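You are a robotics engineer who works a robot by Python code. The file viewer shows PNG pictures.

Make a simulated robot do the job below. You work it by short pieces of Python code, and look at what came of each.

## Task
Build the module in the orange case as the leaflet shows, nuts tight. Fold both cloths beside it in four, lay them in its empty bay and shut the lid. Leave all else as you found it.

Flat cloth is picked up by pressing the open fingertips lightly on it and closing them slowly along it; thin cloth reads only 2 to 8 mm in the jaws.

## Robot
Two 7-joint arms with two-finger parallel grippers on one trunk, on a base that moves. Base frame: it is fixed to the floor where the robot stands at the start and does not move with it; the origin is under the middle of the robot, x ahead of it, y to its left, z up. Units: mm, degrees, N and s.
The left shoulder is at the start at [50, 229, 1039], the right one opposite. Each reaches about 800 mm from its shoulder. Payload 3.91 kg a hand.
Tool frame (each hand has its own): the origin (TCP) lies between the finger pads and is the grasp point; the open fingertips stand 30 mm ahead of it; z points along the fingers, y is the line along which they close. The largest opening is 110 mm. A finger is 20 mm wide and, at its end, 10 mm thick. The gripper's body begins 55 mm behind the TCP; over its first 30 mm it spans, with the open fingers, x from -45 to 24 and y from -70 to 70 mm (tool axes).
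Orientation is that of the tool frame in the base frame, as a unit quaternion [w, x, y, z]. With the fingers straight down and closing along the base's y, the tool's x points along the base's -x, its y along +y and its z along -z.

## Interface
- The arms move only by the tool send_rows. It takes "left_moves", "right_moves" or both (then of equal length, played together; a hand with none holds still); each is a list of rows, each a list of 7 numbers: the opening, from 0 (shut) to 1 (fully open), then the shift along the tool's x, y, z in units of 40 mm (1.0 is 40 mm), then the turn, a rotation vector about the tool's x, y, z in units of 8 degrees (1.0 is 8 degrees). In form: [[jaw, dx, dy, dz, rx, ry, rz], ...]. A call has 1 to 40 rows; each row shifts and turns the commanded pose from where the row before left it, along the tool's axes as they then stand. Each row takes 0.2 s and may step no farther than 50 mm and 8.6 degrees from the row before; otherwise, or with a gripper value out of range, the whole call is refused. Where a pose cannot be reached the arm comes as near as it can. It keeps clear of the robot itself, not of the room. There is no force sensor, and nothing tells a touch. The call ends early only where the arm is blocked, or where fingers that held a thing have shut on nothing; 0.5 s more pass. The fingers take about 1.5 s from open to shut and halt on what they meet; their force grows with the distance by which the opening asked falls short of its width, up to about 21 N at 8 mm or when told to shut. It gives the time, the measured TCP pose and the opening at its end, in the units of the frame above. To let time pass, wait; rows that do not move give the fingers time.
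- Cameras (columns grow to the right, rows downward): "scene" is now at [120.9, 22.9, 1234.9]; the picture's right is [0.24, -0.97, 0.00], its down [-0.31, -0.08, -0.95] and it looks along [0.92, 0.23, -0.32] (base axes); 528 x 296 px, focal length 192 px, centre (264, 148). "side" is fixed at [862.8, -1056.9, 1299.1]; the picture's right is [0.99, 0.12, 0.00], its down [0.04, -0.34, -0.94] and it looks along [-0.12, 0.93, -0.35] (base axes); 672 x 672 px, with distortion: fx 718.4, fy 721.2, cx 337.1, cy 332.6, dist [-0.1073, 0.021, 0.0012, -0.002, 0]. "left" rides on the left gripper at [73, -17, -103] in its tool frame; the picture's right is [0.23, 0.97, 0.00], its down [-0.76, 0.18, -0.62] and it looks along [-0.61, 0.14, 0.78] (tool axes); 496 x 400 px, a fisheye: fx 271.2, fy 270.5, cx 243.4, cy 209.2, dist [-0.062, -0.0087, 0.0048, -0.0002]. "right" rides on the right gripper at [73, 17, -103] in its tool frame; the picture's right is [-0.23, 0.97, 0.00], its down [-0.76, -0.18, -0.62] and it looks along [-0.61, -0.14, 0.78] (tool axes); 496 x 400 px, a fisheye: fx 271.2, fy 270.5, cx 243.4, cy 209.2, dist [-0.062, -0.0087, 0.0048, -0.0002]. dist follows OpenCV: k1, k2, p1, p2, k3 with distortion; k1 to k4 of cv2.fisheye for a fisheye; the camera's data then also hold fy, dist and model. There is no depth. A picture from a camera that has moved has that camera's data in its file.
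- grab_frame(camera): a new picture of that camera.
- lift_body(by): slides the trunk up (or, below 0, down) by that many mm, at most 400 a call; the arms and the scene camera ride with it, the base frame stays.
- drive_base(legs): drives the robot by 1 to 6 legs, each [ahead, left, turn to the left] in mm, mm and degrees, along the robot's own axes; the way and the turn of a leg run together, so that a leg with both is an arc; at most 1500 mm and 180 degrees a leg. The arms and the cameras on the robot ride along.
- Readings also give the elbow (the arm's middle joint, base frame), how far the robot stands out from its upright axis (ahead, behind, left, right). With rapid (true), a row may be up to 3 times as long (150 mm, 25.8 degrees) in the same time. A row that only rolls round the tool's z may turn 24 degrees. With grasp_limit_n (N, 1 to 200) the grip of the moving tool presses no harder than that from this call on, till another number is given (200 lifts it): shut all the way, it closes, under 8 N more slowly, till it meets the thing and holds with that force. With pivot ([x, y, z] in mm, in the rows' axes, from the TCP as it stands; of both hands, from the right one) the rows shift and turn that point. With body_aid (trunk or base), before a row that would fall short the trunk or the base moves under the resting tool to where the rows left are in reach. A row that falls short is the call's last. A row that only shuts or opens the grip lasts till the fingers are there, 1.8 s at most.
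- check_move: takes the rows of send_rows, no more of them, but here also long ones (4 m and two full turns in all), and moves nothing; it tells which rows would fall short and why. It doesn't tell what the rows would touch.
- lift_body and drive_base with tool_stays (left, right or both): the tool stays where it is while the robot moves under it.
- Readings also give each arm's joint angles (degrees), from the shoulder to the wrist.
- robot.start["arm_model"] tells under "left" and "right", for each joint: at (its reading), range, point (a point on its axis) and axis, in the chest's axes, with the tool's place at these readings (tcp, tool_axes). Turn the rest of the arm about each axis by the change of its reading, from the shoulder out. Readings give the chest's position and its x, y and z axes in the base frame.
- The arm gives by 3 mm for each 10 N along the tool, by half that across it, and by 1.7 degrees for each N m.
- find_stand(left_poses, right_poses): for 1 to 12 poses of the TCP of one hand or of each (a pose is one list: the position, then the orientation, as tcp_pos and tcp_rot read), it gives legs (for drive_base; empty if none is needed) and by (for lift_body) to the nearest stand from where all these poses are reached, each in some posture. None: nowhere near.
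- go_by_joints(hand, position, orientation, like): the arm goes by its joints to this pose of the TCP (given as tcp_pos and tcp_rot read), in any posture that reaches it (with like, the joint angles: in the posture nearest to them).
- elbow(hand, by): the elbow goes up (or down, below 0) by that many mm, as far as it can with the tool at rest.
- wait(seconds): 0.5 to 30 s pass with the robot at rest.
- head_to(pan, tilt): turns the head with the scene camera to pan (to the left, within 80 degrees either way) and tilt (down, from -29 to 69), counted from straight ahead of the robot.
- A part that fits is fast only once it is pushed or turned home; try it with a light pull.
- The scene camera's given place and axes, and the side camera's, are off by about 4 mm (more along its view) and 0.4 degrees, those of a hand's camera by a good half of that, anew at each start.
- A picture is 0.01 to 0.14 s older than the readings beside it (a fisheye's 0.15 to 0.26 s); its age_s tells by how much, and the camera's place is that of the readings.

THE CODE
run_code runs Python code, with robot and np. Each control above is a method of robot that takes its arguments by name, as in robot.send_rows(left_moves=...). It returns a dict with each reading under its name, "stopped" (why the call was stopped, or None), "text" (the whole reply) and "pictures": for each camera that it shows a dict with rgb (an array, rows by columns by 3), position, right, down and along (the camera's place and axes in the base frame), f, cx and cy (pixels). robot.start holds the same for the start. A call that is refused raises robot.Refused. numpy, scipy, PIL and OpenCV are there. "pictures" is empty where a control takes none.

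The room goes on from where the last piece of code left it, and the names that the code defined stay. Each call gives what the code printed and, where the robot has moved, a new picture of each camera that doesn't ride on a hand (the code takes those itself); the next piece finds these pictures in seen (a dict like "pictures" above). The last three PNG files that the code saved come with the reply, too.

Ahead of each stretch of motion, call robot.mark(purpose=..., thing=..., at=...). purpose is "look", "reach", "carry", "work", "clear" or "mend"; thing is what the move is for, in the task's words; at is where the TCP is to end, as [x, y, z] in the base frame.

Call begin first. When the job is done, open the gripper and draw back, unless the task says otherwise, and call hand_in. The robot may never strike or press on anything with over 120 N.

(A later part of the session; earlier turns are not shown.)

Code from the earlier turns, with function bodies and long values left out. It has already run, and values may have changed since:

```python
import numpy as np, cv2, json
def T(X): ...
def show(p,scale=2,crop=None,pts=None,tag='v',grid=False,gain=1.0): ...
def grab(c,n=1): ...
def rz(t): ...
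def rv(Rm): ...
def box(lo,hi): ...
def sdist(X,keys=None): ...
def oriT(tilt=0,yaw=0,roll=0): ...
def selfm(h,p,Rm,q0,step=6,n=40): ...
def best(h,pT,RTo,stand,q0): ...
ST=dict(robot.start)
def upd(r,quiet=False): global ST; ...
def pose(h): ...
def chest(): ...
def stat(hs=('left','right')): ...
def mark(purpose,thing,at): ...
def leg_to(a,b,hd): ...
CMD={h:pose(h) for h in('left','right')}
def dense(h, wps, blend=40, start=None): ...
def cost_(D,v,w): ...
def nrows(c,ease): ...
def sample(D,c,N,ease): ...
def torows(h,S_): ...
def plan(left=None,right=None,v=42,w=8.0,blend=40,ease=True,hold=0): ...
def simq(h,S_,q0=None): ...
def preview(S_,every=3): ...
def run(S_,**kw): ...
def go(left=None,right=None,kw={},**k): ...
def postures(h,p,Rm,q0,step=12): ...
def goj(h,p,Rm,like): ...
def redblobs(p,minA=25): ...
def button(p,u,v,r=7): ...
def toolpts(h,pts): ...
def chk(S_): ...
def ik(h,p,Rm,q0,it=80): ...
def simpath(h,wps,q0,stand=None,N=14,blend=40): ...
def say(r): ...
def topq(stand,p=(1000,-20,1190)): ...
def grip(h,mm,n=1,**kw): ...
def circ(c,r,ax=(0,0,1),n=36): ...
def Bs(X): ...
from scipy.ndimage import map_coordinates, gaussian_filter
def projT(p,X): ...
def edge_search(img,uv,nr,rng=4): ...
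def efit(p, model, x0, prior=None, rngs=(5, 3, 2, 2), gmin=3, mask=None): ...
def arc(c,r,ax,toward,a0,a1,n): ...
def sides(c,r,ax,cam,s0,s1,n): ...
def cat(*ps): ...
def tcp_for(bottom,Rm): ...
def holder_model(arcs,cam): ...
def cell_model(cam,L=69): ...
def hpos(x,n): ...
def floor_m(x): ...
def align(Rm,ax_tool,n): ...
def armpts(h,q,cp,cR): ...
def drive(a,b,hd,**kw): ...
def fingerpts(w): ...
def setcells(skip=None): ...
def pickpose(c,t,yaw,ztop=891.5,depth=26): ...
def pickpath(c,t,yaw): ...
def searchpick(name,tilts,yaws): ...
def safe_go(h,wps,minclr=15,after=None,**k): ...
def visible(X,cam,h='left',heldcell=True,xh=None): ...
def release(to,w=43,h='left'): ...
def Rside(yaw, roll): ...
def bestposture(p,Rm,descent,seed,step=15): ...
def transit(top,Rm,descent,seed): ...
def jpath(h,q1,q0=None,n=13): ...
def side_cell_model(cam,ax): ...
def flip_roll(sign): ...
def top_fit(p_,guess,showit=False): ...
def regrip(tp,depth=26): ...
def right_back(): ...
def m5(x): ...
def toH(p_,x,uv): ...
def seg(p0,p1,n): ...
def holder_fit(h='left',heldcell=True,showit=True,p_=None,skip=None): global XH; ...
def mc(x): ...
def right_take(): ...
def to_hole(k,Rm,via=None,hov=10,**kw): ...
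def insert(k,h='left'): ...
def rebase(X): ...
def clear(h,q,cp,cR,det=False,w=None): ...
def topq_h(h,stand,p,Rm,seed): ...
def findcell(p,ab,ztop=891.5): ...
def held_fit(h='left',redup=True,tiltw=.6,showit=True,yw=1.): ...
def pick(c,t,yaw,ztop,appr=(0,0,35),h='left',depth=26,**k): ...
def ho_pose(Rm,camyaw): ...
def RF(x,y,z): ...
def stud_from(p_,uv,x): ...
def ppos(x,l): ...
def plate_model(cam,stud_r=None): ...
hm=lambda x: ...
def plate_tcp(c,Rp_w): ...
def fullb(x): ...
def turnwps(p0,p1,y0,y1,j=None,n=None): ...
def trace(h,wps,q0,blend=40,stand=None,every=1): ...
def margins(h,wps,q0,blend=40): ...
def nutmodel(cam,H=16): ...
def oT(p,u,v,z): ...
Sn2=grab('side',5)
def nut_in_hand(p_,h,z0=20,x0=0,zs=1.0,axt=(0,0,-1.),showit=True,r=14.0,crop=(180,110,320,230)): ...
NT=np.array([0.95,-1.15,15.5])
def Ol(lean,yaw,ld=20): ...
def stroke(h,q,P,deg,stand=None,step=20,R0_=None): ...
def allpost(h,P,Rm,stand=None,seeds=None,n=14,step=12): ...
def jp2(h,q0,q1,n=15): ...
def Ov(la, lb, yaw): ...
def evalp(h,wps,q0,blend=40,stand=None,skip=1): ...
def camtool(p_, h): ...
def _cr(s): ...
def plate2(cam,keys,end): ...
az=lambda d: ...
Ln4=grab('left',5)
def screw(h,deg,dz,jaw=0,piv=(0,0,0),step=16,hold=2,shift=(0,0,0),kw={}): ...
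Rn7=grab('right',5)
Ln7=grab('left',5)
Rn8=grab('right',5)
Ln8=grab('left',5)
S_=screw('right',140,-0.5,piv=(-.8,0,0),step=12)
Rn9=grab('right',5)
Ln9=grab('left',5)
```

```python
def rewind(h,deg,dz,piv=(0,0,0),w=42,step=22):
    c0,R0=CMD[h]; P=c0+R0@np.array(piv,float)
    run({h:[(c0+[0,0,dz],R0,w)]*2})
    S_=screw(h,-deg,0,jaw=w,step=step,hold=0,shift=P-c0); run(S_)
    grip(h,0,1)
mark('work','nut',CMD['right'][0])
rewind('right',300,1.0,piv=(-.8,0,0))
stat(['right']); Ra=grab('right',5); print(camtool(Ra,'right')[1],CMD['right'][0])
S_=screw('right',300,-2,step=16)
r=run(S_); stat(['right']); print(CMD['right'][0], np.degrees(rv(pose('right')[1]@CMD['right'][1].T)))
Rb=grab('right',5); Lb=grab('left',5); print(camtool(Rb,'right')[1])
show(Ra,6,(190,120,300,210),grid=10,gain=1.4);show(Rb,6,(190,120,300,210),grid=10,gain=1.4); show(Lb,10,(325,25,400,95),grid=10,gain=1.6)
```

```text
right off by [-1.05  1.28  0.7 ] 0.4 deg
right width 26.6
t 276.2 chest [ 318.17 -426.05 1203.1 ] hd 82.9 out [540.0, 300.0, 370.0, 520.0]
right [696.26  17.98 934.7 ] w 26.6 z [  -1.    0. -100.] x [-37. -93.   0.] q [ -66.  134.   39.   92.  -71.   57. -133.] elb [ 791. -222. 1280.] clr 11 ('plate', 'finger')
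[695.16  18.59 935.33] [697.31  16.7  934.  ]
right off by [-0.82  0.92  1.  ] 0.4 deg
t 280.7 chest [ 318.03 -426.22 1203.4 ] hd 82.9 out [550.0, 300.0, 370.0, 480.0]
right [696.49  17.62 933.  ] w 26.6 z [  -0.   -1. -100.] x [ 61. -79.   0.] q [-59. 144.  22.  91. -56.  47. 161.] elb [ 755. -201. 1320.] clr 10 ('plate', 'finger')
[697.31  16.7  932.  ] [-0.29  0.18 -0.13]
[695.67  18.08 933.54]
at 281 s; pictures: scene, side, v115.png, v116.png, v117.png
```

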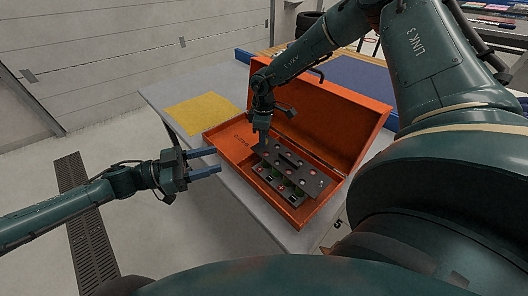

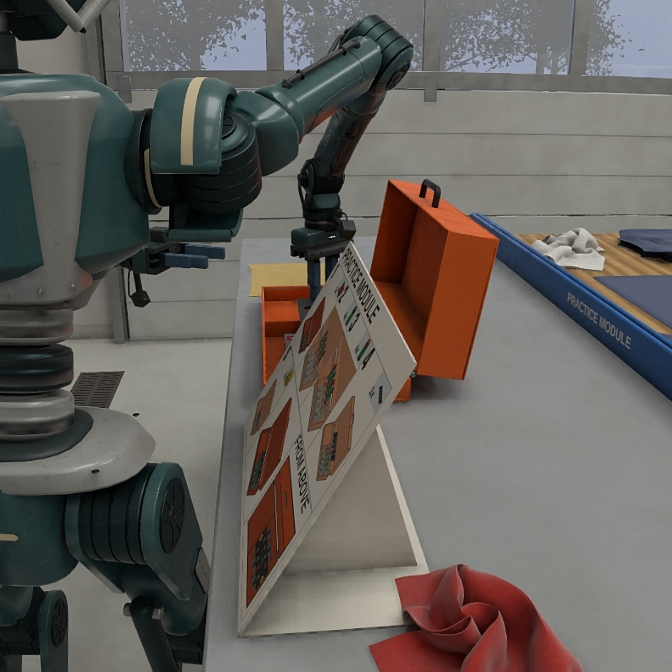

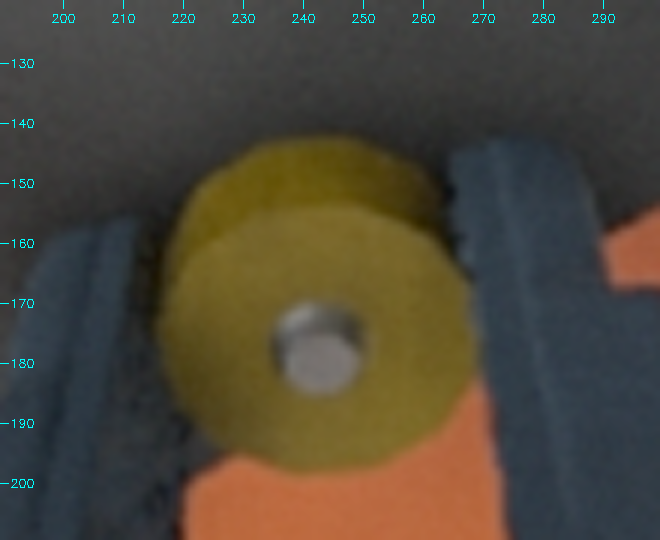

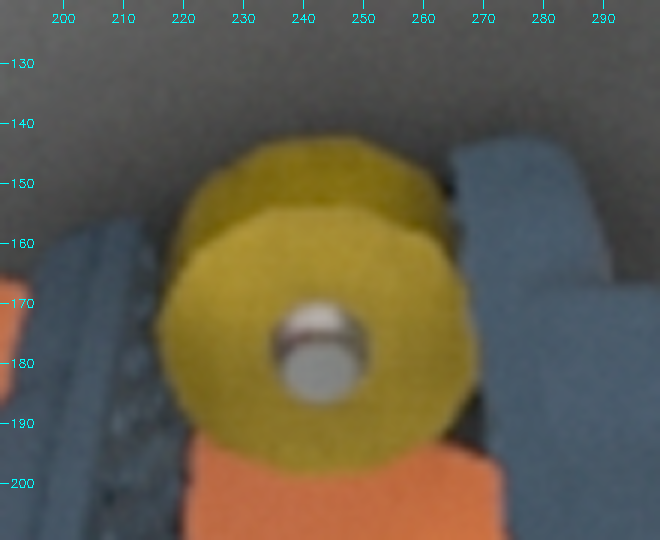

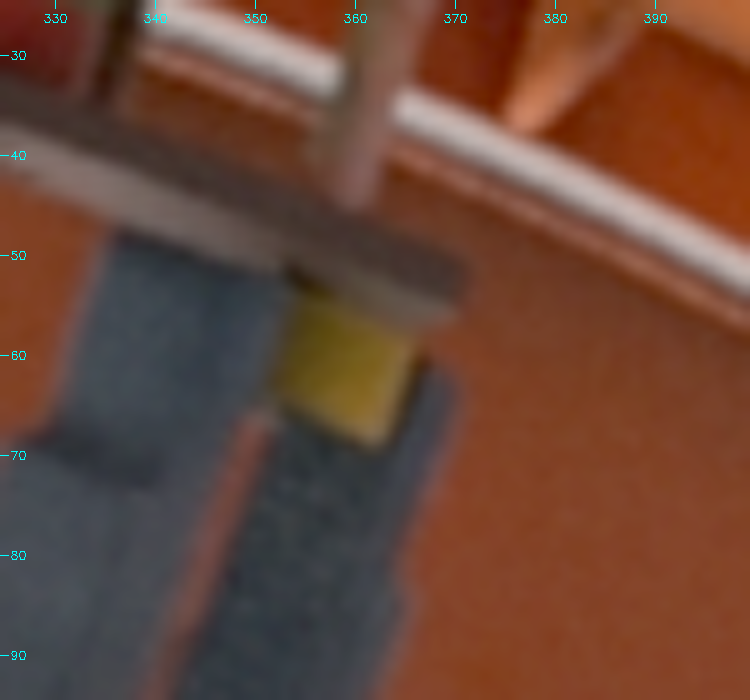

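```python
def nutphase(p_,h,nt=None,axt=(0,0,-1.)):
    Rm,p=camtool(p_,h); nt=NT if nt is None else nt; n=Rm@np.array(axt,float); u=Rm[:,1]; v=np.cross(n,u)
    def m(x):
        c=p+Rm@np.r_[x[:2],nt[2]]; ps=[]
        for k in range(12):
            a0,a1=np.radians(x[2]+30*k),np.radians(x[2]+30*k+30)
            A=c+x[3]*(np.cos(a0)*u+np.sin(a0)*v); Bq=c+x[3]*(np.cos(a1)*u+np.sin(a1)*v)
            ps.append(seg(A+(Bq-A)*.08,Bq-(Bq-A)*.08,6))
        return cat(*ps)
    # radial profile of the top face's outline -> 12th harmonic
    img=gaussian_filter(p_['rgb'].astype(float),(.6,.6,0))
    x,e,tg=efit(p_,lambda x:arc(p+Rm@np.r_[x[:2],nt[2]],x[2],n,p+Rm@nt+u*50,0,355,72),np.r_[nt[:2],13.6],rngs=(3,2,1.5))
    c=p+Rm@np.r_[x[:2],nt[2]]; X,Tn=arc(c,x[2],n,c+u*50,0,358,180); uv=projT(p_,X); t=projT(p_,X+Tn*.3)-uv; t/=np.linalg.norm(t,axis=1)[:,None]; nr=np.c_[-t[:,1],t[:,0]]
    d,w=edge_search(img,uv,nr,1.5); d=d*np.sign(((uv-projT(p_,c))*nr).sum(1)); th=np.radians(np.linspace(0,358,180)); ok=(w>3)&(abs(d)<1.2)
    A=np.c_[[f(k*th) for k in(12,1,2,3) for f in(np.cos,np.sin)]+[np.ones(180)]].T; s=np.linalg.lstsq(A[ok],d[ok],rcond=None)[0]
    return dict(c=x[:2].round(2),phase=round(float(np.degrees(np.arctan2(s[1],s[0]))/12%30),1),amp=round(float(np.hypot(*s[:2])),2))
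for q_ in (Rn7,Rn8,Rn9,Ra,Rb): print(nutphase(q_,'right'))
mark('work','nut',CMD['right'][0])
rewind('right',300,0)
stat(['right']); Ra2=grab('right',5); print(nutphase(Ra2,'right'))
S_=screw('right',300,-1,step=16)
r=run(S_); stat(['right']); print(CMD['right'][0], np.degrees(rv(pose('right')[1]@CMD['right'][1].T)))
Rb2=grab('right',5); Lb2=grab('left',5); print(camtool(Rb2,'right')[1],nutphase(Rb2,'right'))
show(Ra2,6,(190,120,300,210),grid=10,gain=1.4);show(Rb2,6,(190,120,300,210),grid=10,gain=1.4); show(Lb2,10,(325,25,400,95),grid=10,gain=1.6)
```

```text
{'c': array([ 0.61, -0.14]), 'phase': 6.9, 'amp': 0.16}
{'c': array([ 1.18, -0.01]), 'phase': 6.3, 'amp': 0.16}
{'c': array([1.09, 0.  ]), 'phase': 6.4, 'amp': 0.11}
{'c': array([ 1.13, -0.06]), 'phase': 8.3, 'amp': 0.25}
{'c': array([ 0.99, -0.09]), 'phase': 5.7, 'amp': 0.19}
right off by [0.95 1.03 1.  ] 0.4 deg
right off by [-0.64  1.7   0.5 ] 0.4 deg
right width 26.8
t 285.7 chest [ 318.31 -425.87 1204.3 ] hd 82.9 out [540.0, 300.0, 370.0, 520.0]
right [696.66  18.4  932.5 ] w 26.8 z [  -1.   -0. -100.] x [-38. -93.   0.] q [ -66.  134.   38.   91.  -71.   57. -133.] elb [ 790. -220. 1280.] clr 9 ('plate', 'finger')
{'c': array([0.79, 0.51]), 'phase': 5.7, 'amp': 0.2}
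t 290.2 chest [ 317.86 -426.08 1202.9 ] hd 82.9 out [550.0, 300.0, 370.0, 480.0]
right [696.41  17.74 931.  ] w 26.8 z [  -1.   -0. -100.] x [ 61. -79.  -0.] q [-59. 144.  22.  91. -56.  46. 161.] elb [ 755. -200. 1319.] clr 7 ('plate', 'finger')
[697.31  16.7  931.  ] [-0.11  0.47 -0.35]
[695.49  18.4  931.57] {'c': array([ 0.68, -0.21]), 'phase': 8.3, 'amp': 0.27}
at 290 s; pictures: scene, side, v118.png, v119.png, v120.png
```

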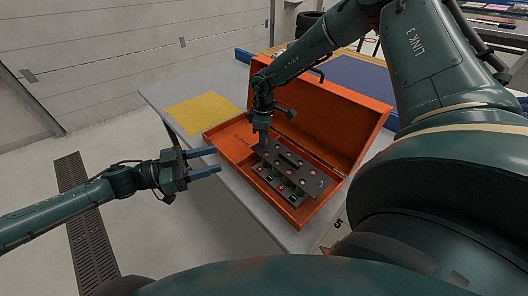

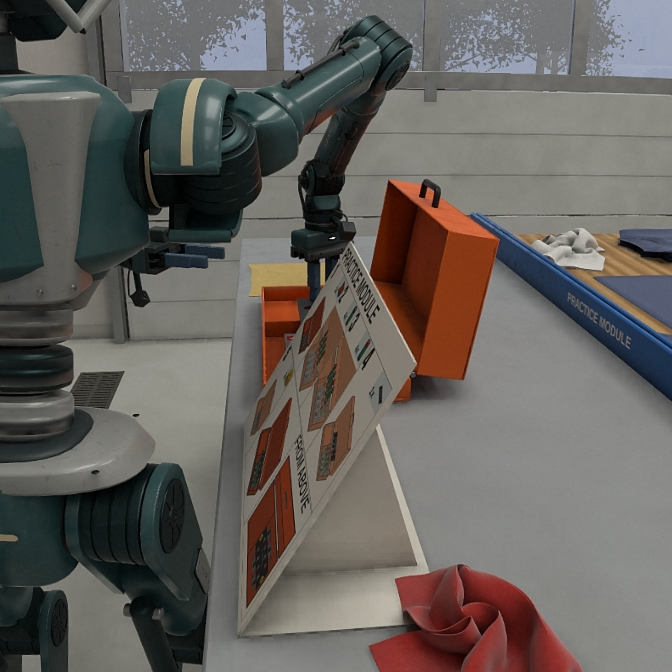

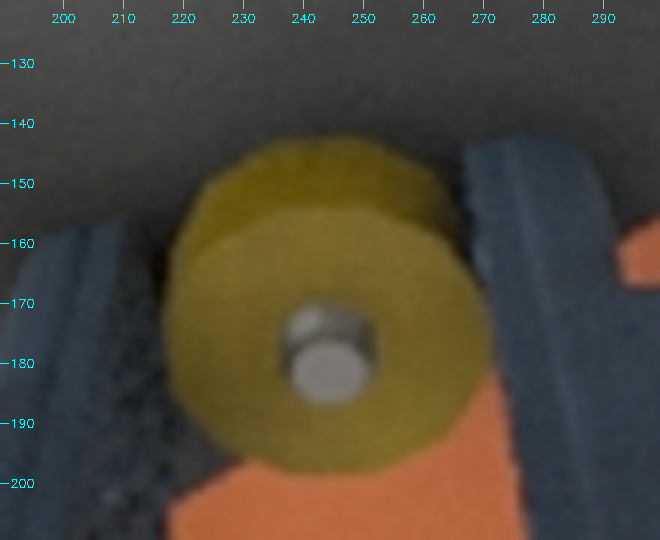

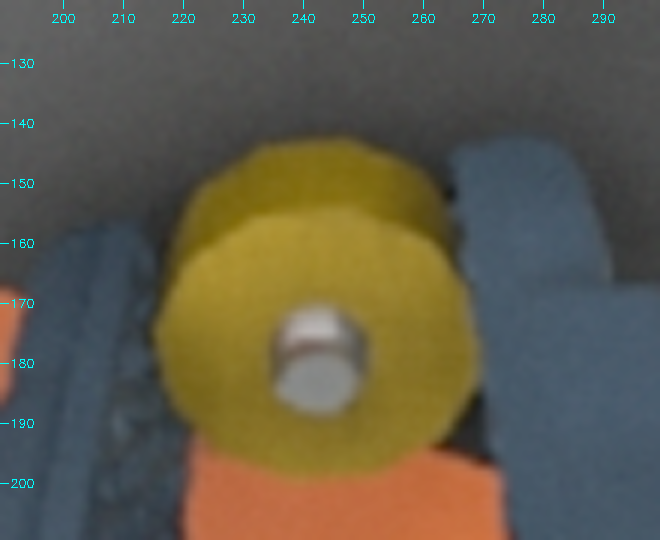

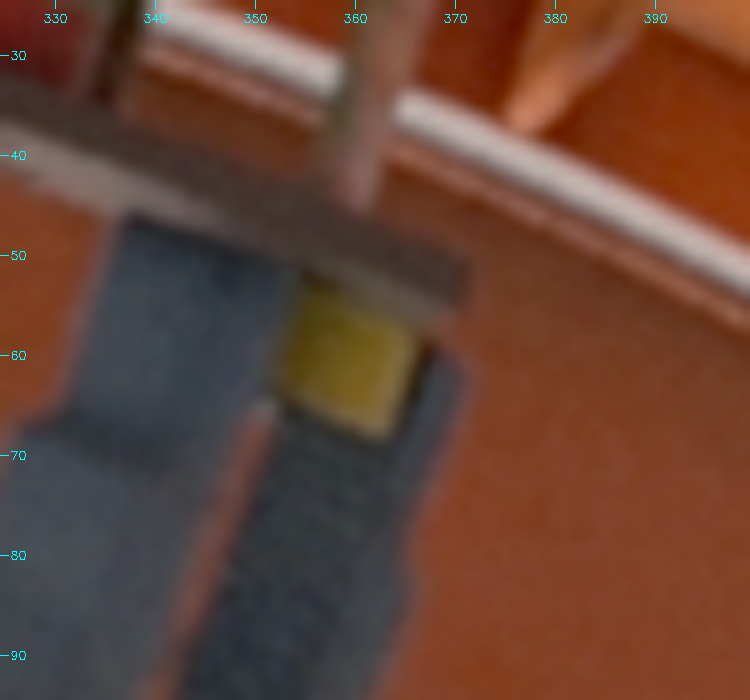

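```python
def turn_check(h,deg,dz,parts,step=16):
    for d in parts:
        r=run(screw(h,d,dz*d/deg,step=step,hold=1)); p,Rm=pose(h)
        print(' turned',d,'lag',np.degrees(rv(Rm@CMD[h][1].T)).round(2),(p-CMD[h][0]).round(1),'w',ST[h+'_width'],'J7',ST[h+'_joint angles'][6],r.get('stopped'))
mark('work','nut',CMD['right'][0])
rewind('right',300,1.0)
turn_check('right',300,-1.2,[300])
Rb3=grab('right',5); Lb3=grab('left',5); print(camtool(Rb3,'right')[1],nutphase(Rb3,'right'))
show(Rb3,6,(190,120,300,210),grid=10,gain=1.4); show(Lb3,10,(325,25,400,95),grid=10,gain=1.6)
```

```text
right off by [-1.05  1.28 -0.7 ] 0.3 deg
right width 25.2
 turned 300 lag [-0.29  0.18 -0.35] [-0.5  0.5 -0.8] w 25.2 J7 159.7 None
[696.11  17.73 930.64] {'c': array([-0.01, -0.24]), 'phase': 6.9, 'amp': 0.12}
at 300 s; pictures: scene, side, v121.png, v122.png
```

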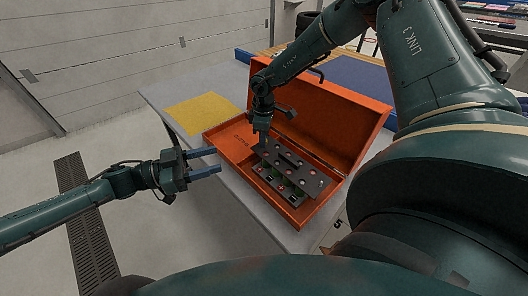

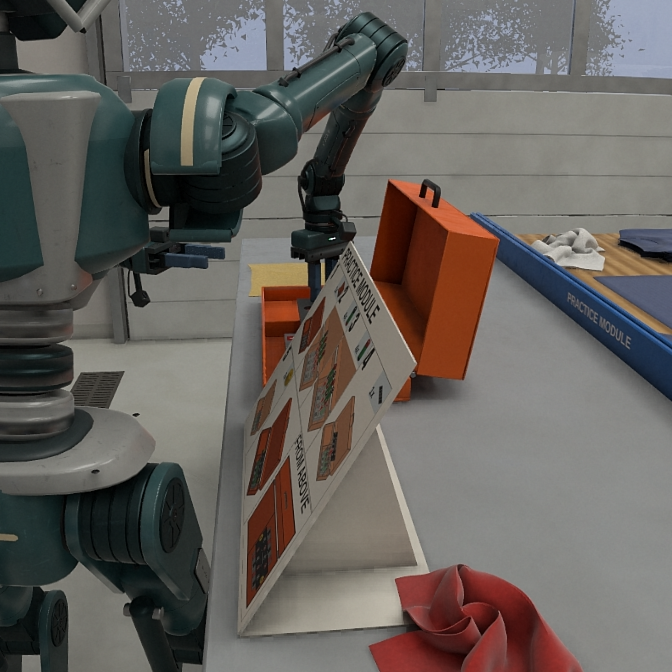

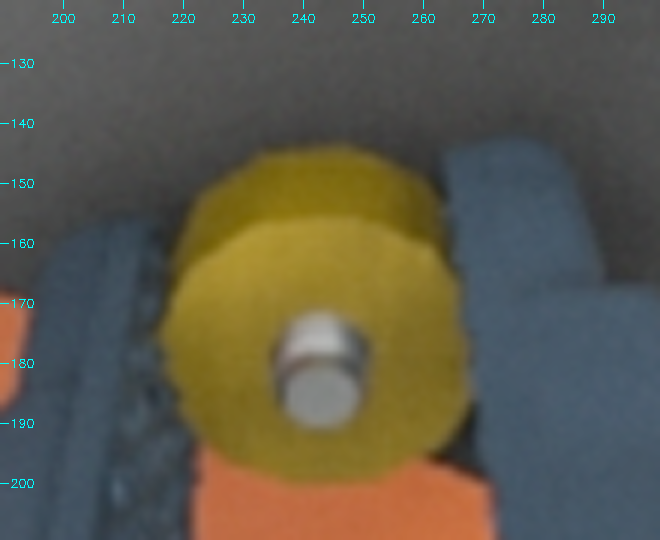

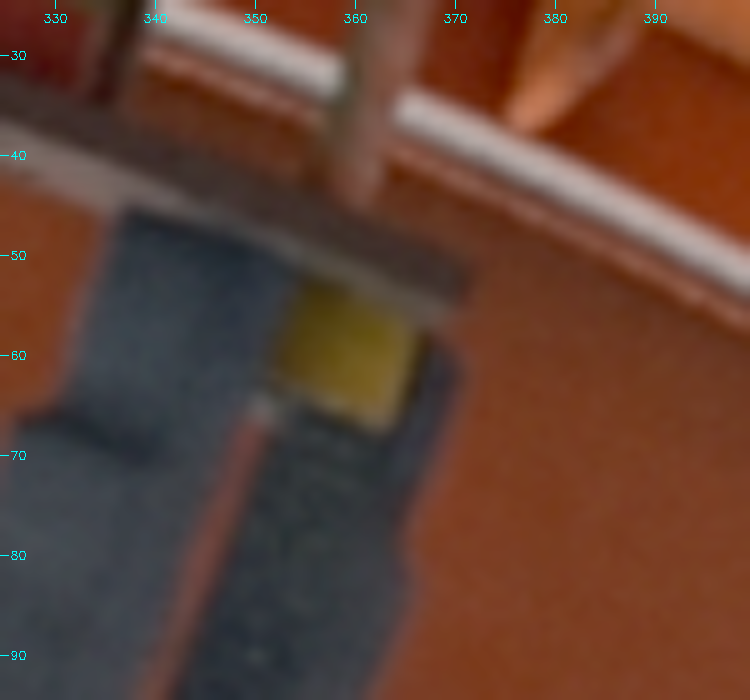

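```python
def turn_until(h,parts,dzp,step=16,thr=0.45):
    for d in parts:
        r=run(screw(h,d,dzp*d/360,step=step,hold=1)); p,Rm=pose(h); lag=np.degrees(rv(Rm@CMD[h][1].T))
        q_=grab(h,3); ph=nutphase(q_,h)
        print(' turned',d,'lag',lag.round(2),(p-CMD[h][0]).round(1),'w',ST[h+'_width'],'J7',ST[h+'_joint angles'][6],r.get('stopped'),ph)
        if lag[2]>thr or r.get('stopped'): return q_
    return q_
mark('work','nut',CMD['right'][0])
rewind('right',300,0.7)
q_=turn_until('right',[100,100,100],-1.2)
Rb4=grab('right',5); Lb4=grab('left',5); print(camtool(Rb4,'right')[1],nutphase(Rb4,'right'))
show(Rb4,6,(190,120,300,210),grid=10,gain=1.4); show(Lb4,10,(325,25,400,95),grid=10,gain=1.6)
```

```text
right off by [-1.25  0.81 -0.9 ] 0.4 deg
right width 26.8
right off by [-1.18  1.62 -0.87] 0.4 deg
 turned 100 lag [-0.27  0.24  0.16] [-1.2  1.6 -0.9] w 26.8 J7 -36.9 None {'c': array([ 0.26, -0.25]), 'phase': 5.4, 'amp': 0.23}
right off by [-0.73  1.31 -0.83] 0.3 deg
 turned 100 lag [-0.18 -0.18  0.04] [-0.7  1.3 -0.8] w 26.6 J7 62.7 None {'c': array([ 0.54, -0.2 ]), 'phase': 8.2, 'amp': 0.19}
 turned 100 lag [-0.45  0.15 -0.13] [-0.7  0.7 -0.7] w 26.6 J7 160.7 None {'c': array([ 0.53, -0.11]), 'phase': 5.4, 'amp': 0.17}
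[695.98  17.75 930.51] {'c': array([ 0.53, -0.1 ]), 'phase': 4.8, 'amp': 0.19}
at 311 s; pictures: scene, side, v123.png, v124.png
```

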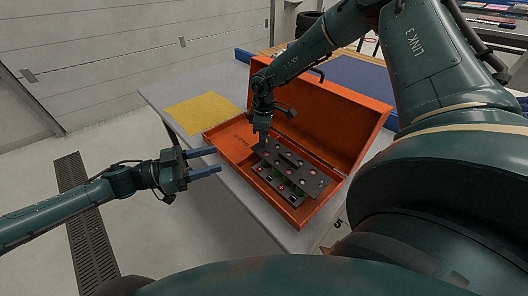

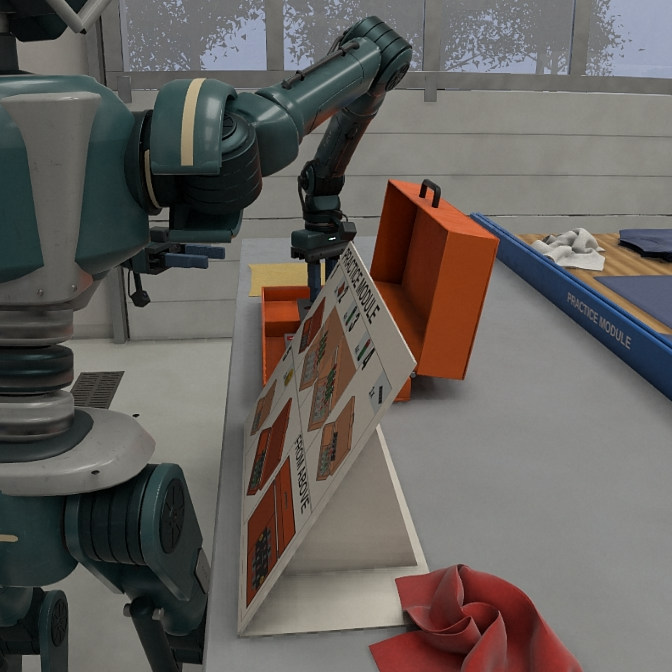

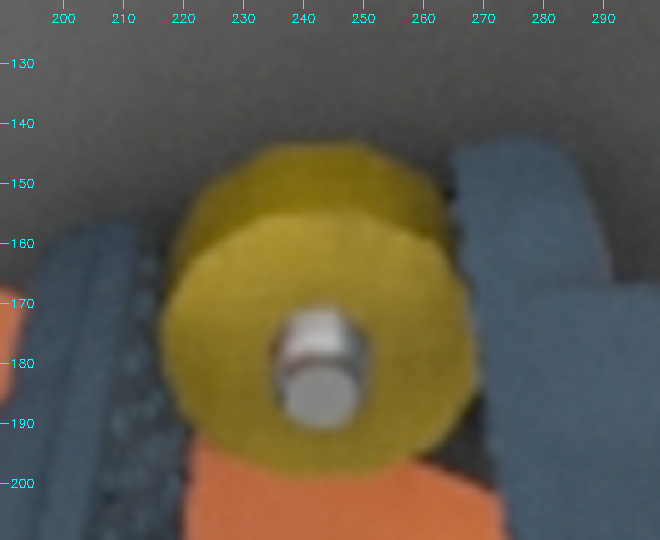

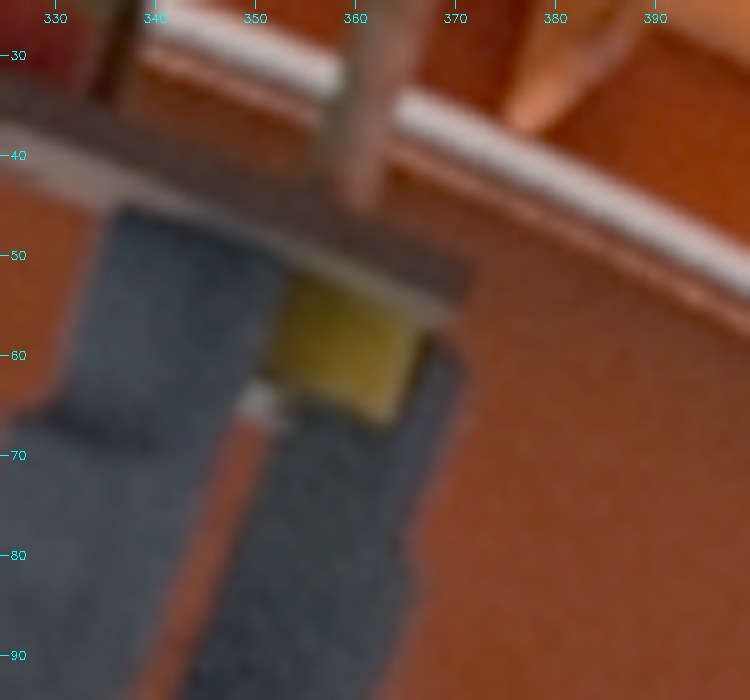

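```python
def turn_until(h,parts,dzp,step=16,thr=0.5,ph0=6.5,**kk):
    for d in parts:
        r=run(screw(h,d,dzp*d/360,step=step,hold=1)); p,Rm=pose(h); lag=np.degrees(rv(Rm@CMD[h][1].T))
        q_=grab(h,3); ph=nutphase(q_,h,**kk)
        print(' turned',d,'lag',lag.round(2),(p-CMD[h][0]).round(1),'w',ST[h+'_width'],'J7',ST[h+'_joint angles'][6],r.get('stopped'),ph)
        if lag[2]>thr or r.get('stopped') or abs((ph['phase']-ph0+15)%30-15)>5: return True
    return False
mark('work','nut',CMD['right'][0])
rewind('right',300,0.3)
tight=turn_until('right',[160,140],-1.2); print(tight)
Rb5=grab('right',5); Lb5=grab('left',5); print(camtool(Rb5,'right')[1],nutphase(Rb5,'right'))
show(Rb5,6,(190,120,300,210),grid=10,gain=1.4); show(Lb5,10,(325,25,400,95),grid=10,gain=1.6)
```

```text
right width 26.8
 turned 160 lag [-0.46  0.22 -0.17] [-0.9 -1.1 -0.5] w 25.2 J7 22.4 None {'c': array([ 3.11, -0.31]), 'phase': 27.2, 'amp': 0.04}
True
[695.55  16.45 930.78] {'c': array([ 3.61, -0.21]), 'phase': 22.6, 'amp': 0.19}
at 318 s; pictures: scene, side, v125.png, v126.png
```

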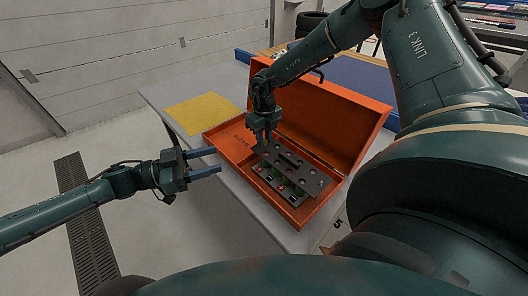

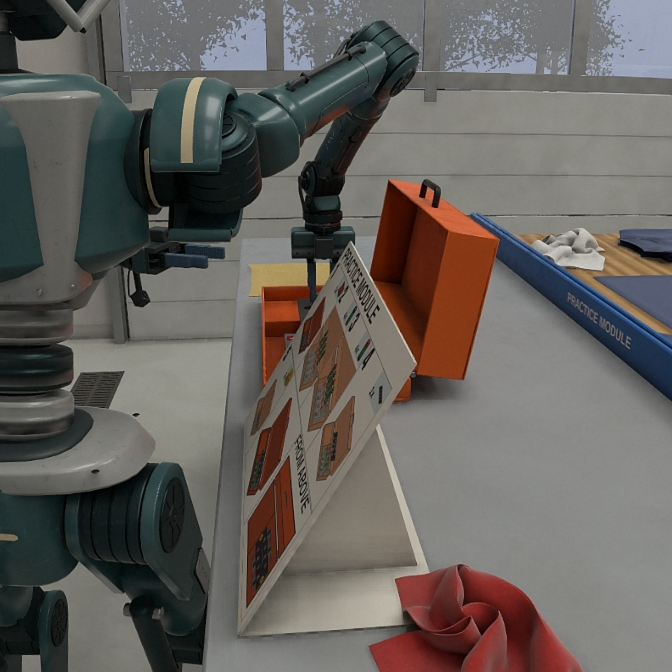

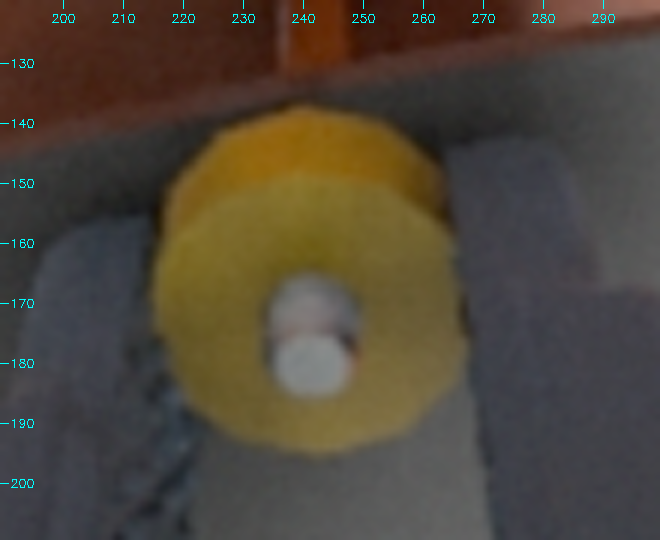

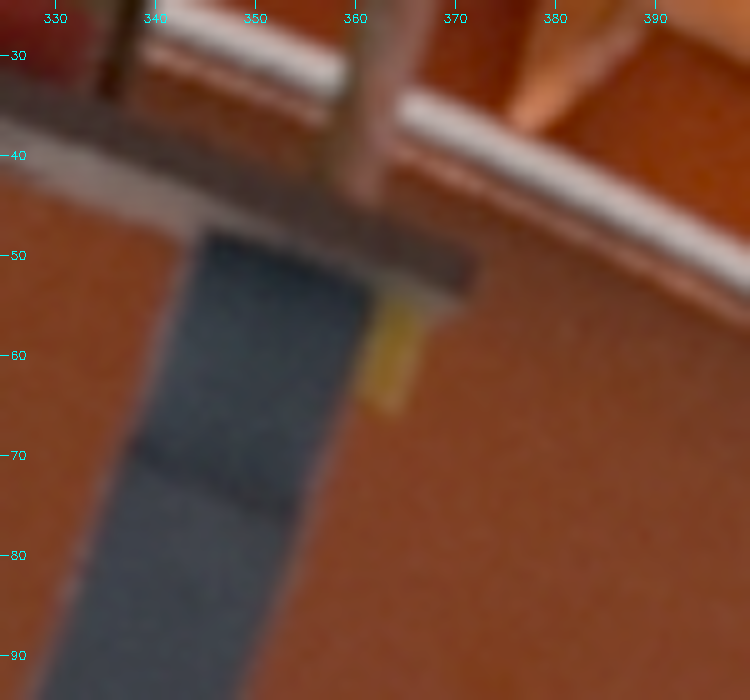

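```python
S_=screw('right',45,0,step=8,hold=0,piv=(1.5,0,0)); r=run(S_)
p,Rm=pose('right'); print(np.degrees(rv(Rm@CMD['right'][1].T)),p-CMD['right'][0],ST['right_width'])
Rb6=grab('right',6); Lb6=grab('left',5); print(camtool(Rb6,'right')[1],nutphase(Rb6,'right',nt=np.array([3,0,15.5])),nutphase(Rb5,'right',nt=np.array([3.5,0,15.5])))
def rectify(p_,c,half=22,s=12):
    g=np.linspace(-half,half,int(2*half*s)); A,Bq=np.meshgrid(-g,-g,indexing='ij')
    X=np.c_[c[0]+A.ravel(),c[1]+Bq.ravel(),np.full(A.size,c[2])]; uv=projT(p_,X).astype(np.float32).reshape(len(g),len(g),2)
    return cv2.remap(p_['rgb'],uv[...,0],uv[...,1],cv2.INTER_CUBIC)
ims=[]
for q_,nt in((Rb4,[.5,0,15.5]),(Rb5,[3.5,0,15.5]),(Rb6,[3,0,15.5])):
    Rm,p=camtool(q_,'right'); ims.append(rectify(q_,p+Rm@np.array(nt),20,10))
show({'rgb':np.hstack(ims)},1,gain=1.5)
```

```text
right off by [-1.36 -1.15 -0.27] 0.7 deg
[-0.5   0.1  -0.44] [-1.36 -1.15 -0.27] 25.2
[693.93  17.14 930.6 ] {'c': array([ 3.78, -0.04]), 'phase': 22.3, 'amp': 0.2} {'c': array([ 3.86, -0.06]), 'phase': 22.3, 'amp': 0.21}
at 320 s; pictures: scene, side, v127.png
```

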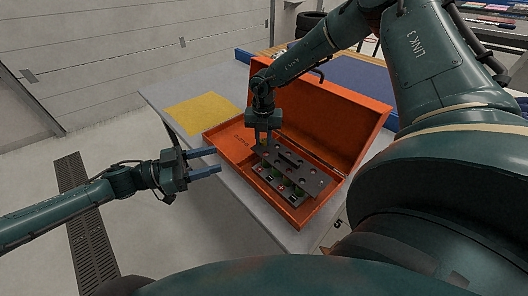

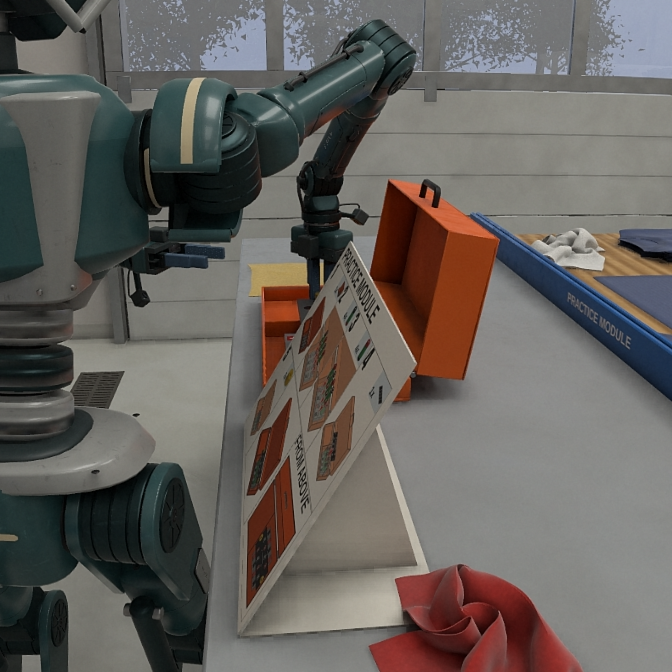

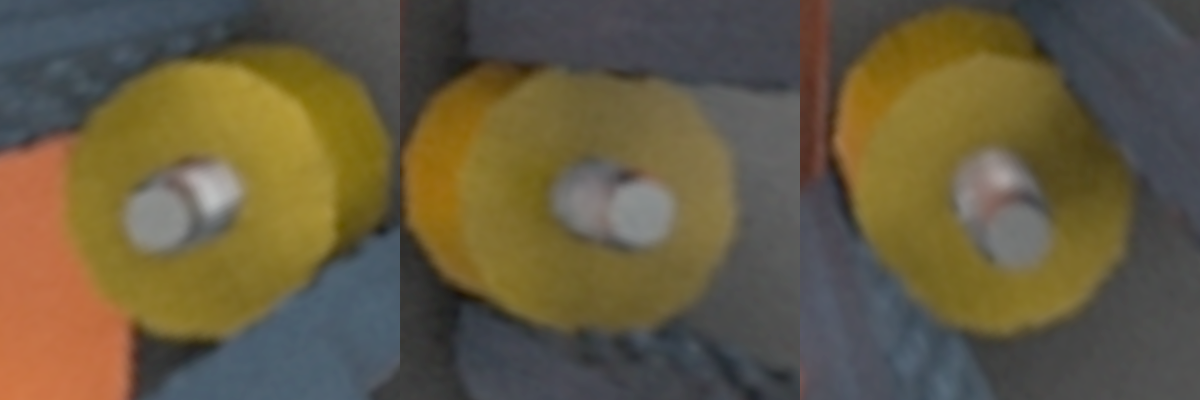

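```python
def studpro(q_,nt):
    Rm,p=camtool(q_,'right'); ph=nutphase(q_,'right',nt=np.array(nt)); c=p+Rm@np.r_[ph['c'],15.5]; cam=T(q_['position'])
    best=None
    for h0 in (2,4,6,8):
        x,e,tg=efit(q_,lambda x:arc(c+[x[1],x[2],x[0]],x[3],[0,0,1],cam,95,265,14),[h0,0,0,3.0],prior=lambda x:np.r_[x[1:3]*6,(x[3]-3.1)*10],rngs=(2,1.5,1))
        if best is None or e<best[1]: best=(x,e)
    return best[0].round(2),best[1],c.round(2)
for n,q_,nt in(('8',Rn8,[1,0,15.5]),('9',Rn9,[1,0,15.5]),('b',Rb,[1,0,15.5]),('b2',Rb2,[.7,0,15.5]),('b3',Rb3,[0,0,15.5]),('b4',Rb4,[.5,0,15.5]),('b5',Rb5,[3.8,0,15.5]),('b6',Rb6,[3.8,0,15.5])): print(n,studpro(q_,nt))
cr=lambda q_:cv2.resize(q_['rgb'][40:75,335:380],None,fx=9,fy=9,interpolation=cv2.INTER_CUBIC)
show({'rgb':np.vstack([np.hstack([cr(Ln8),cr(Lb),cr(Lb3)]),np.hstack([cr(Lb4),cr(Lb5),cr(Lb6)])])},1,gain=1.8)
S2=grab('side',5); d=np.abs(S2['rgb'].astype(int)-Sn2['rgb']).clip(0,60)*4
show({'rgb':d.astype(np.uint8)},2,(230,150,530,430))
```

```text
8 (array([ 2.21,  0.  , -0.  ,  3.08]), 0.11, array([695.72,  20.68, 921.07]))
9 (array([ 2.83, -0.01, -0.  ,  3.09]), 0.07, array([696.67,  16.7 , 920.1 ]))
b (array([ 3.83, -0.02, -0.01,  3.09]), 0.02, array([696.36,  17.23, 918.05]))
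b2 (array([5.02, 0.06, 0.02, 3.11]), 0.05, array([696.  ,  17.91, 916.07]))
b3 (array([ 5.47, -0.02, -0.01,  3.09]), 0.03, array([696.3 ,  17.74, 915.14]))
b4 (array([7.03, 0.  , 0.  , 3.08]), 0.07, array([696.38,  17.22, 915.02]))
b5 (array([ 7.03,  0.04, -0.01,  3.09]), 0.12, array([695.61,  20.23, 915.26]))
b6 (array([ 7.4 ,  0.01, -0.02,  3.09]), 0.04, array([696.74,  19.61, 915.09]))
at 320 s; pictures: v128.png, v129.png
```

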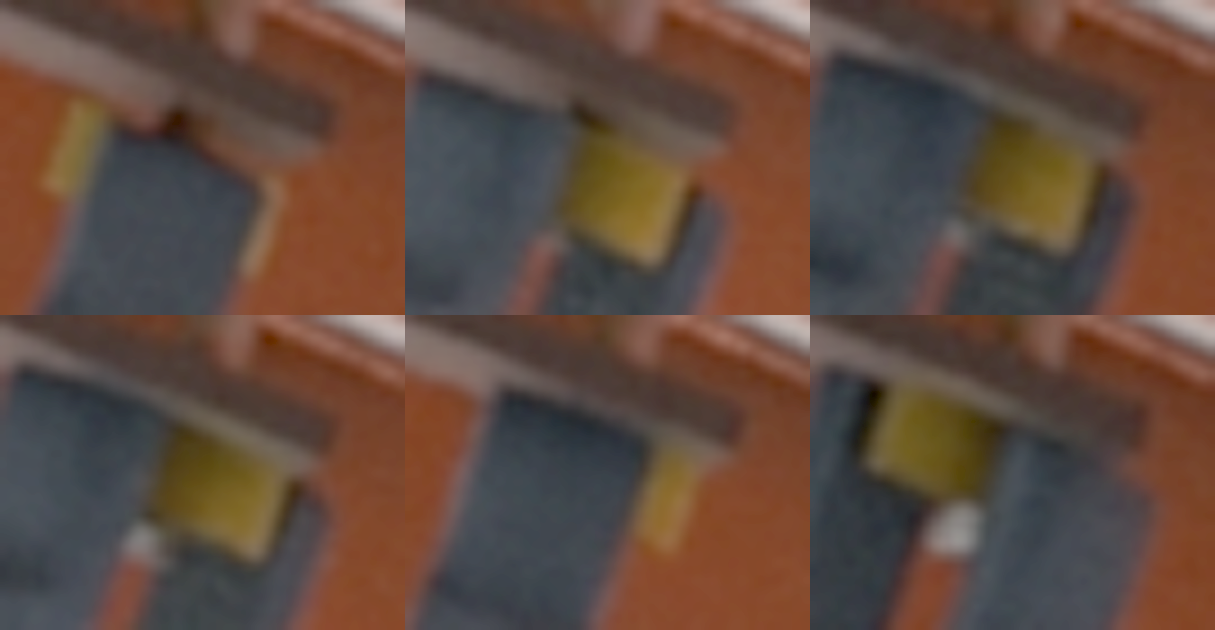

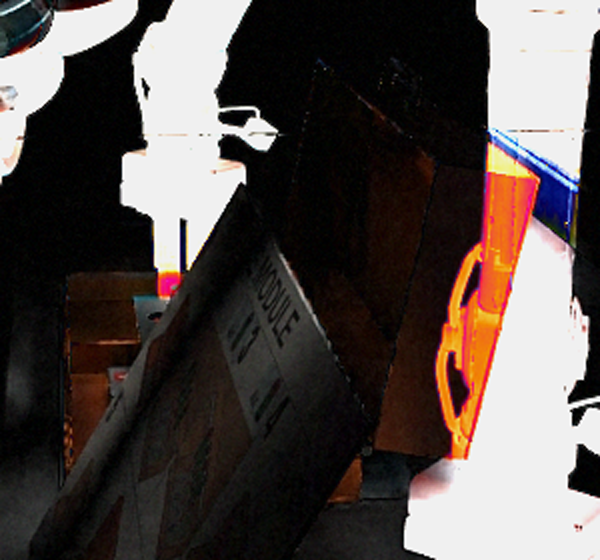

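```python
PIVL=np.array([697.3,16.9])
def screwP(h,P,deg,dz,jaw=0,step=16,hold=1):
    # turn about the vertical through P; the hand's own offset from P is eased to 'off' (tool frame)
    c0,R0=CMD[h]; return screw(h,deg,dz,jaw=jaw,piv=R0.T@np.r_[np.array(P)-c0[:2],0],step=step,hold=hold)
c0,R0=CMD['right']; print(c0, R0.T@np.r_[PIVL-c0[:2],0])
want=np.r_[PIVL,c0[2]]-R0@np.array([2.8,0,0]); print(want-c0)
S_=screw('right',90,-.3,piv=(2.8,0,0),step=8,hold=0,shift=want-c0); r=run(S_)
p,Rm=pose('right'); print(np.degrees(rv(Rm@CMD['right'][1].T)),p-CMD['right'][0],ST['right_width'],ST['right_joint angles'])
Rb7=grab('right',6); Lb7=grab('left',5); print(nutphase(Rb7,'right',nt=np.array([3.8,0,15.5])),studpro(Rb7,[3.8,0,15.5]))
show(Rb7,6,(190,120,300,210),grid=10,gain=1.4); show(Lb7,10,(325,25,400,95),grid=10,gain=1.6)
```

```text
[696.26  17.18 930.27] [0.57 0.91 0.  ]
[-1.01 -2.19  0.  ]
[-0.36  0.07  0.09] [-0.59  0.28 -0.27] 25.2 [-59.9, 143.5, 23.7, 90.8, -57.3, 47.7, 156.5]
{'c': array([3.63, 0.05]), 'phase': 24.0, 'amp': 0.23} (array([ 7.92, -0.01, -0.  ,  3.1 ]), 0.07, array([696.67,  16.96, 914.72]))
at 323 s; pictures: scene, side, v130.png, v131.png
```

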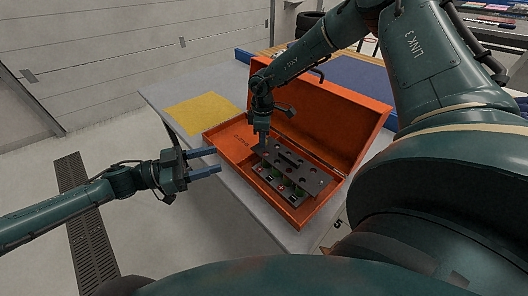

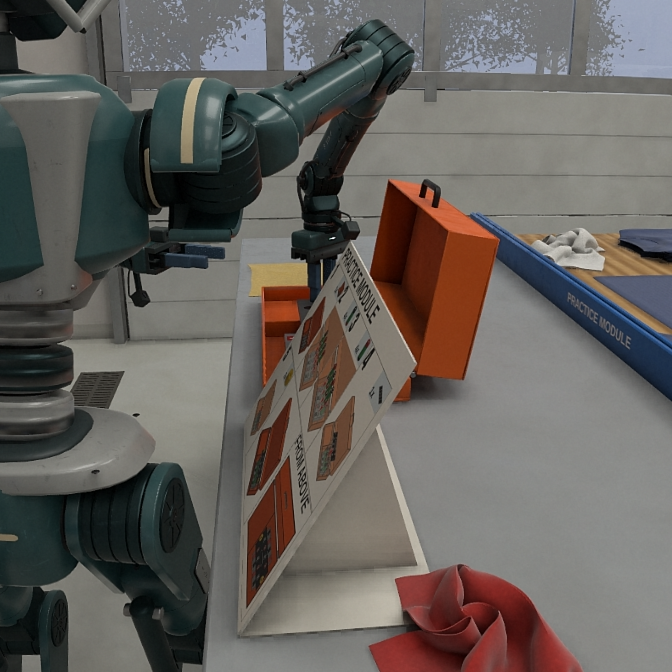

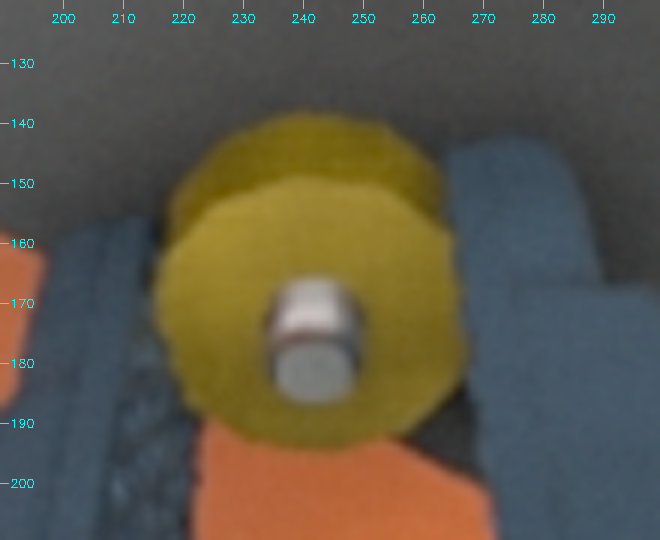

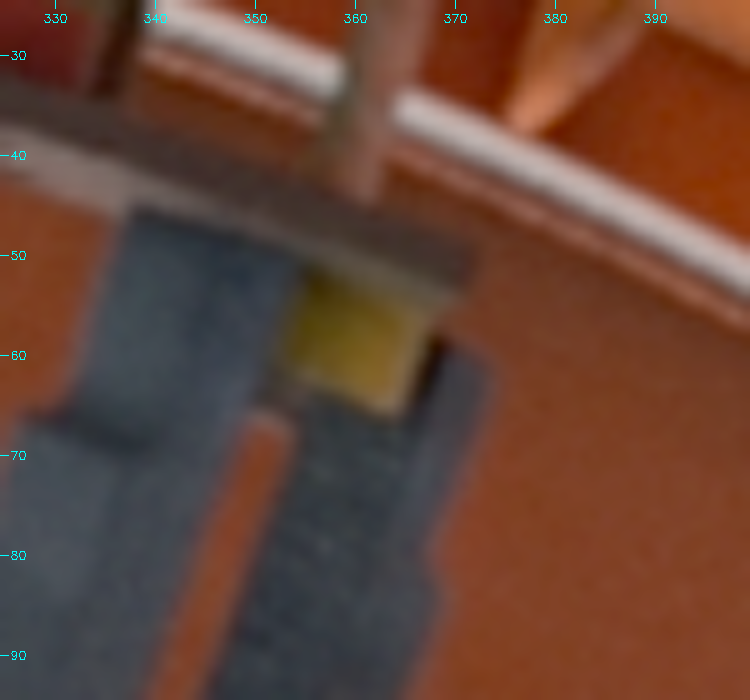

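```python
cr=lambda q_:cv2.resize(q_['rgb'][0:75,140:400],None,fx=4,fy=4,interpolation=cv2.INTER_CUBIC)
show({'rgb':np.vstack([cr(Ln4),cr(Lb4),cr(Lb7)])},1,gain=1.8)
for q_ in(Ln4,Lb4,Lb7): print(T(q_['position']))
a=Ln4['rgb'].astype(float).mean(2); b=Lb7['rgb'].astype(float).mean(2); c=Lb4['rgb'].astype(float).mean(2)
show({'rgb':(np.dstack([a,b,b])).astype(np.uint8)},4,(140,0,400,75),gain=2)
H2=grab('scene',6); show(H2,6,(225,110,350,230))
```

```text
[382.35  22.53 926.2 ]
[382.06  22.6  925.9 ]
[382.    22.31 926.  ]
at 323 s; pictures: v132.png, v133.png, v134.png
```

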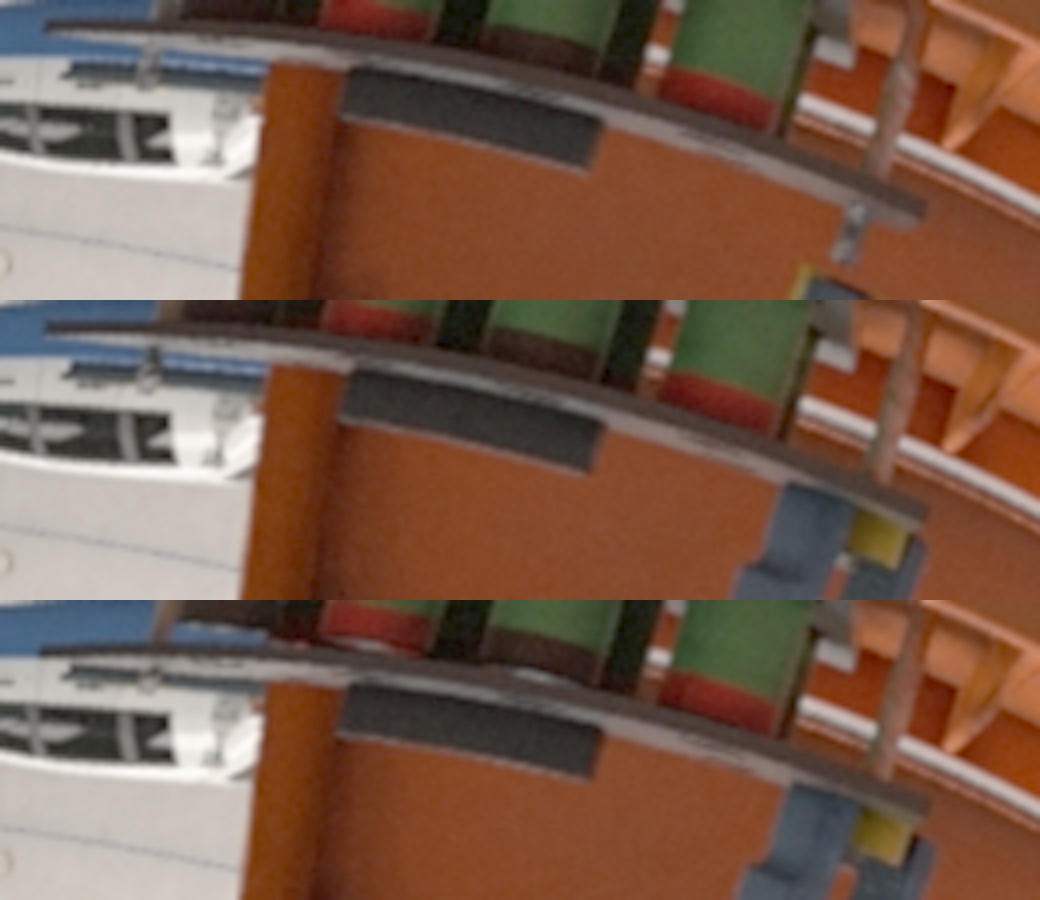

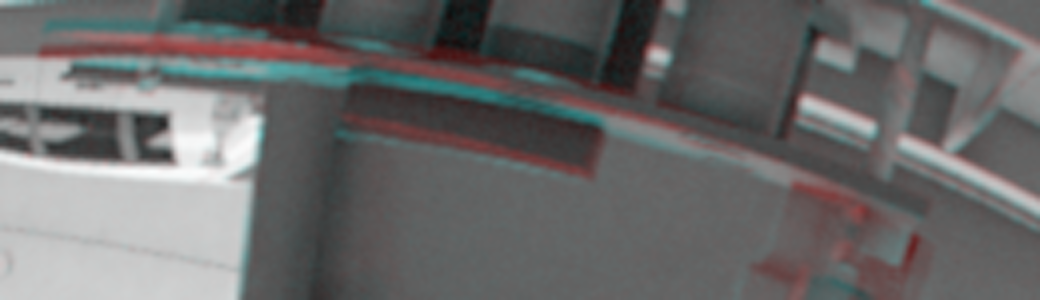

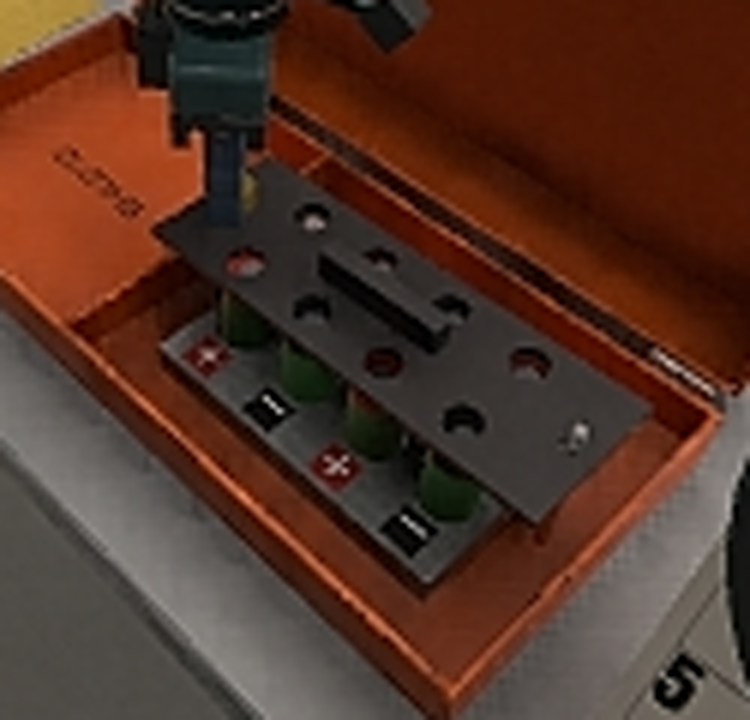

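```python
cr=lambda q_:cv2.resize(q_['rgb'][0:28,145:215],None,fx=7,fy=7,interpolation=cv2.INTER_CUBIC)
show({'rgb':np.vstack([np.hstack([cr(Lb3),cr(Lb4)]),np.hstack([cr(Lb5),cr(Lb6)]),np.hstack([cr(Lb7),cr(Ln4)])])},1,gain=1.6)
def edgev(q_):
    col=q_['rgb'][0:22,156:170].astype(float).mean((1,2)); i=int(col.argmin()); w=np.maximum(col[i]+18-col[max(i-2,0):i+3],0); return round(float((w*np.arange(max(i-2,0),i+3)).sum()/w.sum()),2)
print([edgev(q_) for q_ in(Ln4,Lb3,Lb4,Lb5,Lb6,Lb7)])
```

```text
[5.51, 6.21, 6.22, 8.22, 9.31, 11.92]
at 323 s; pictures: v135.png
```

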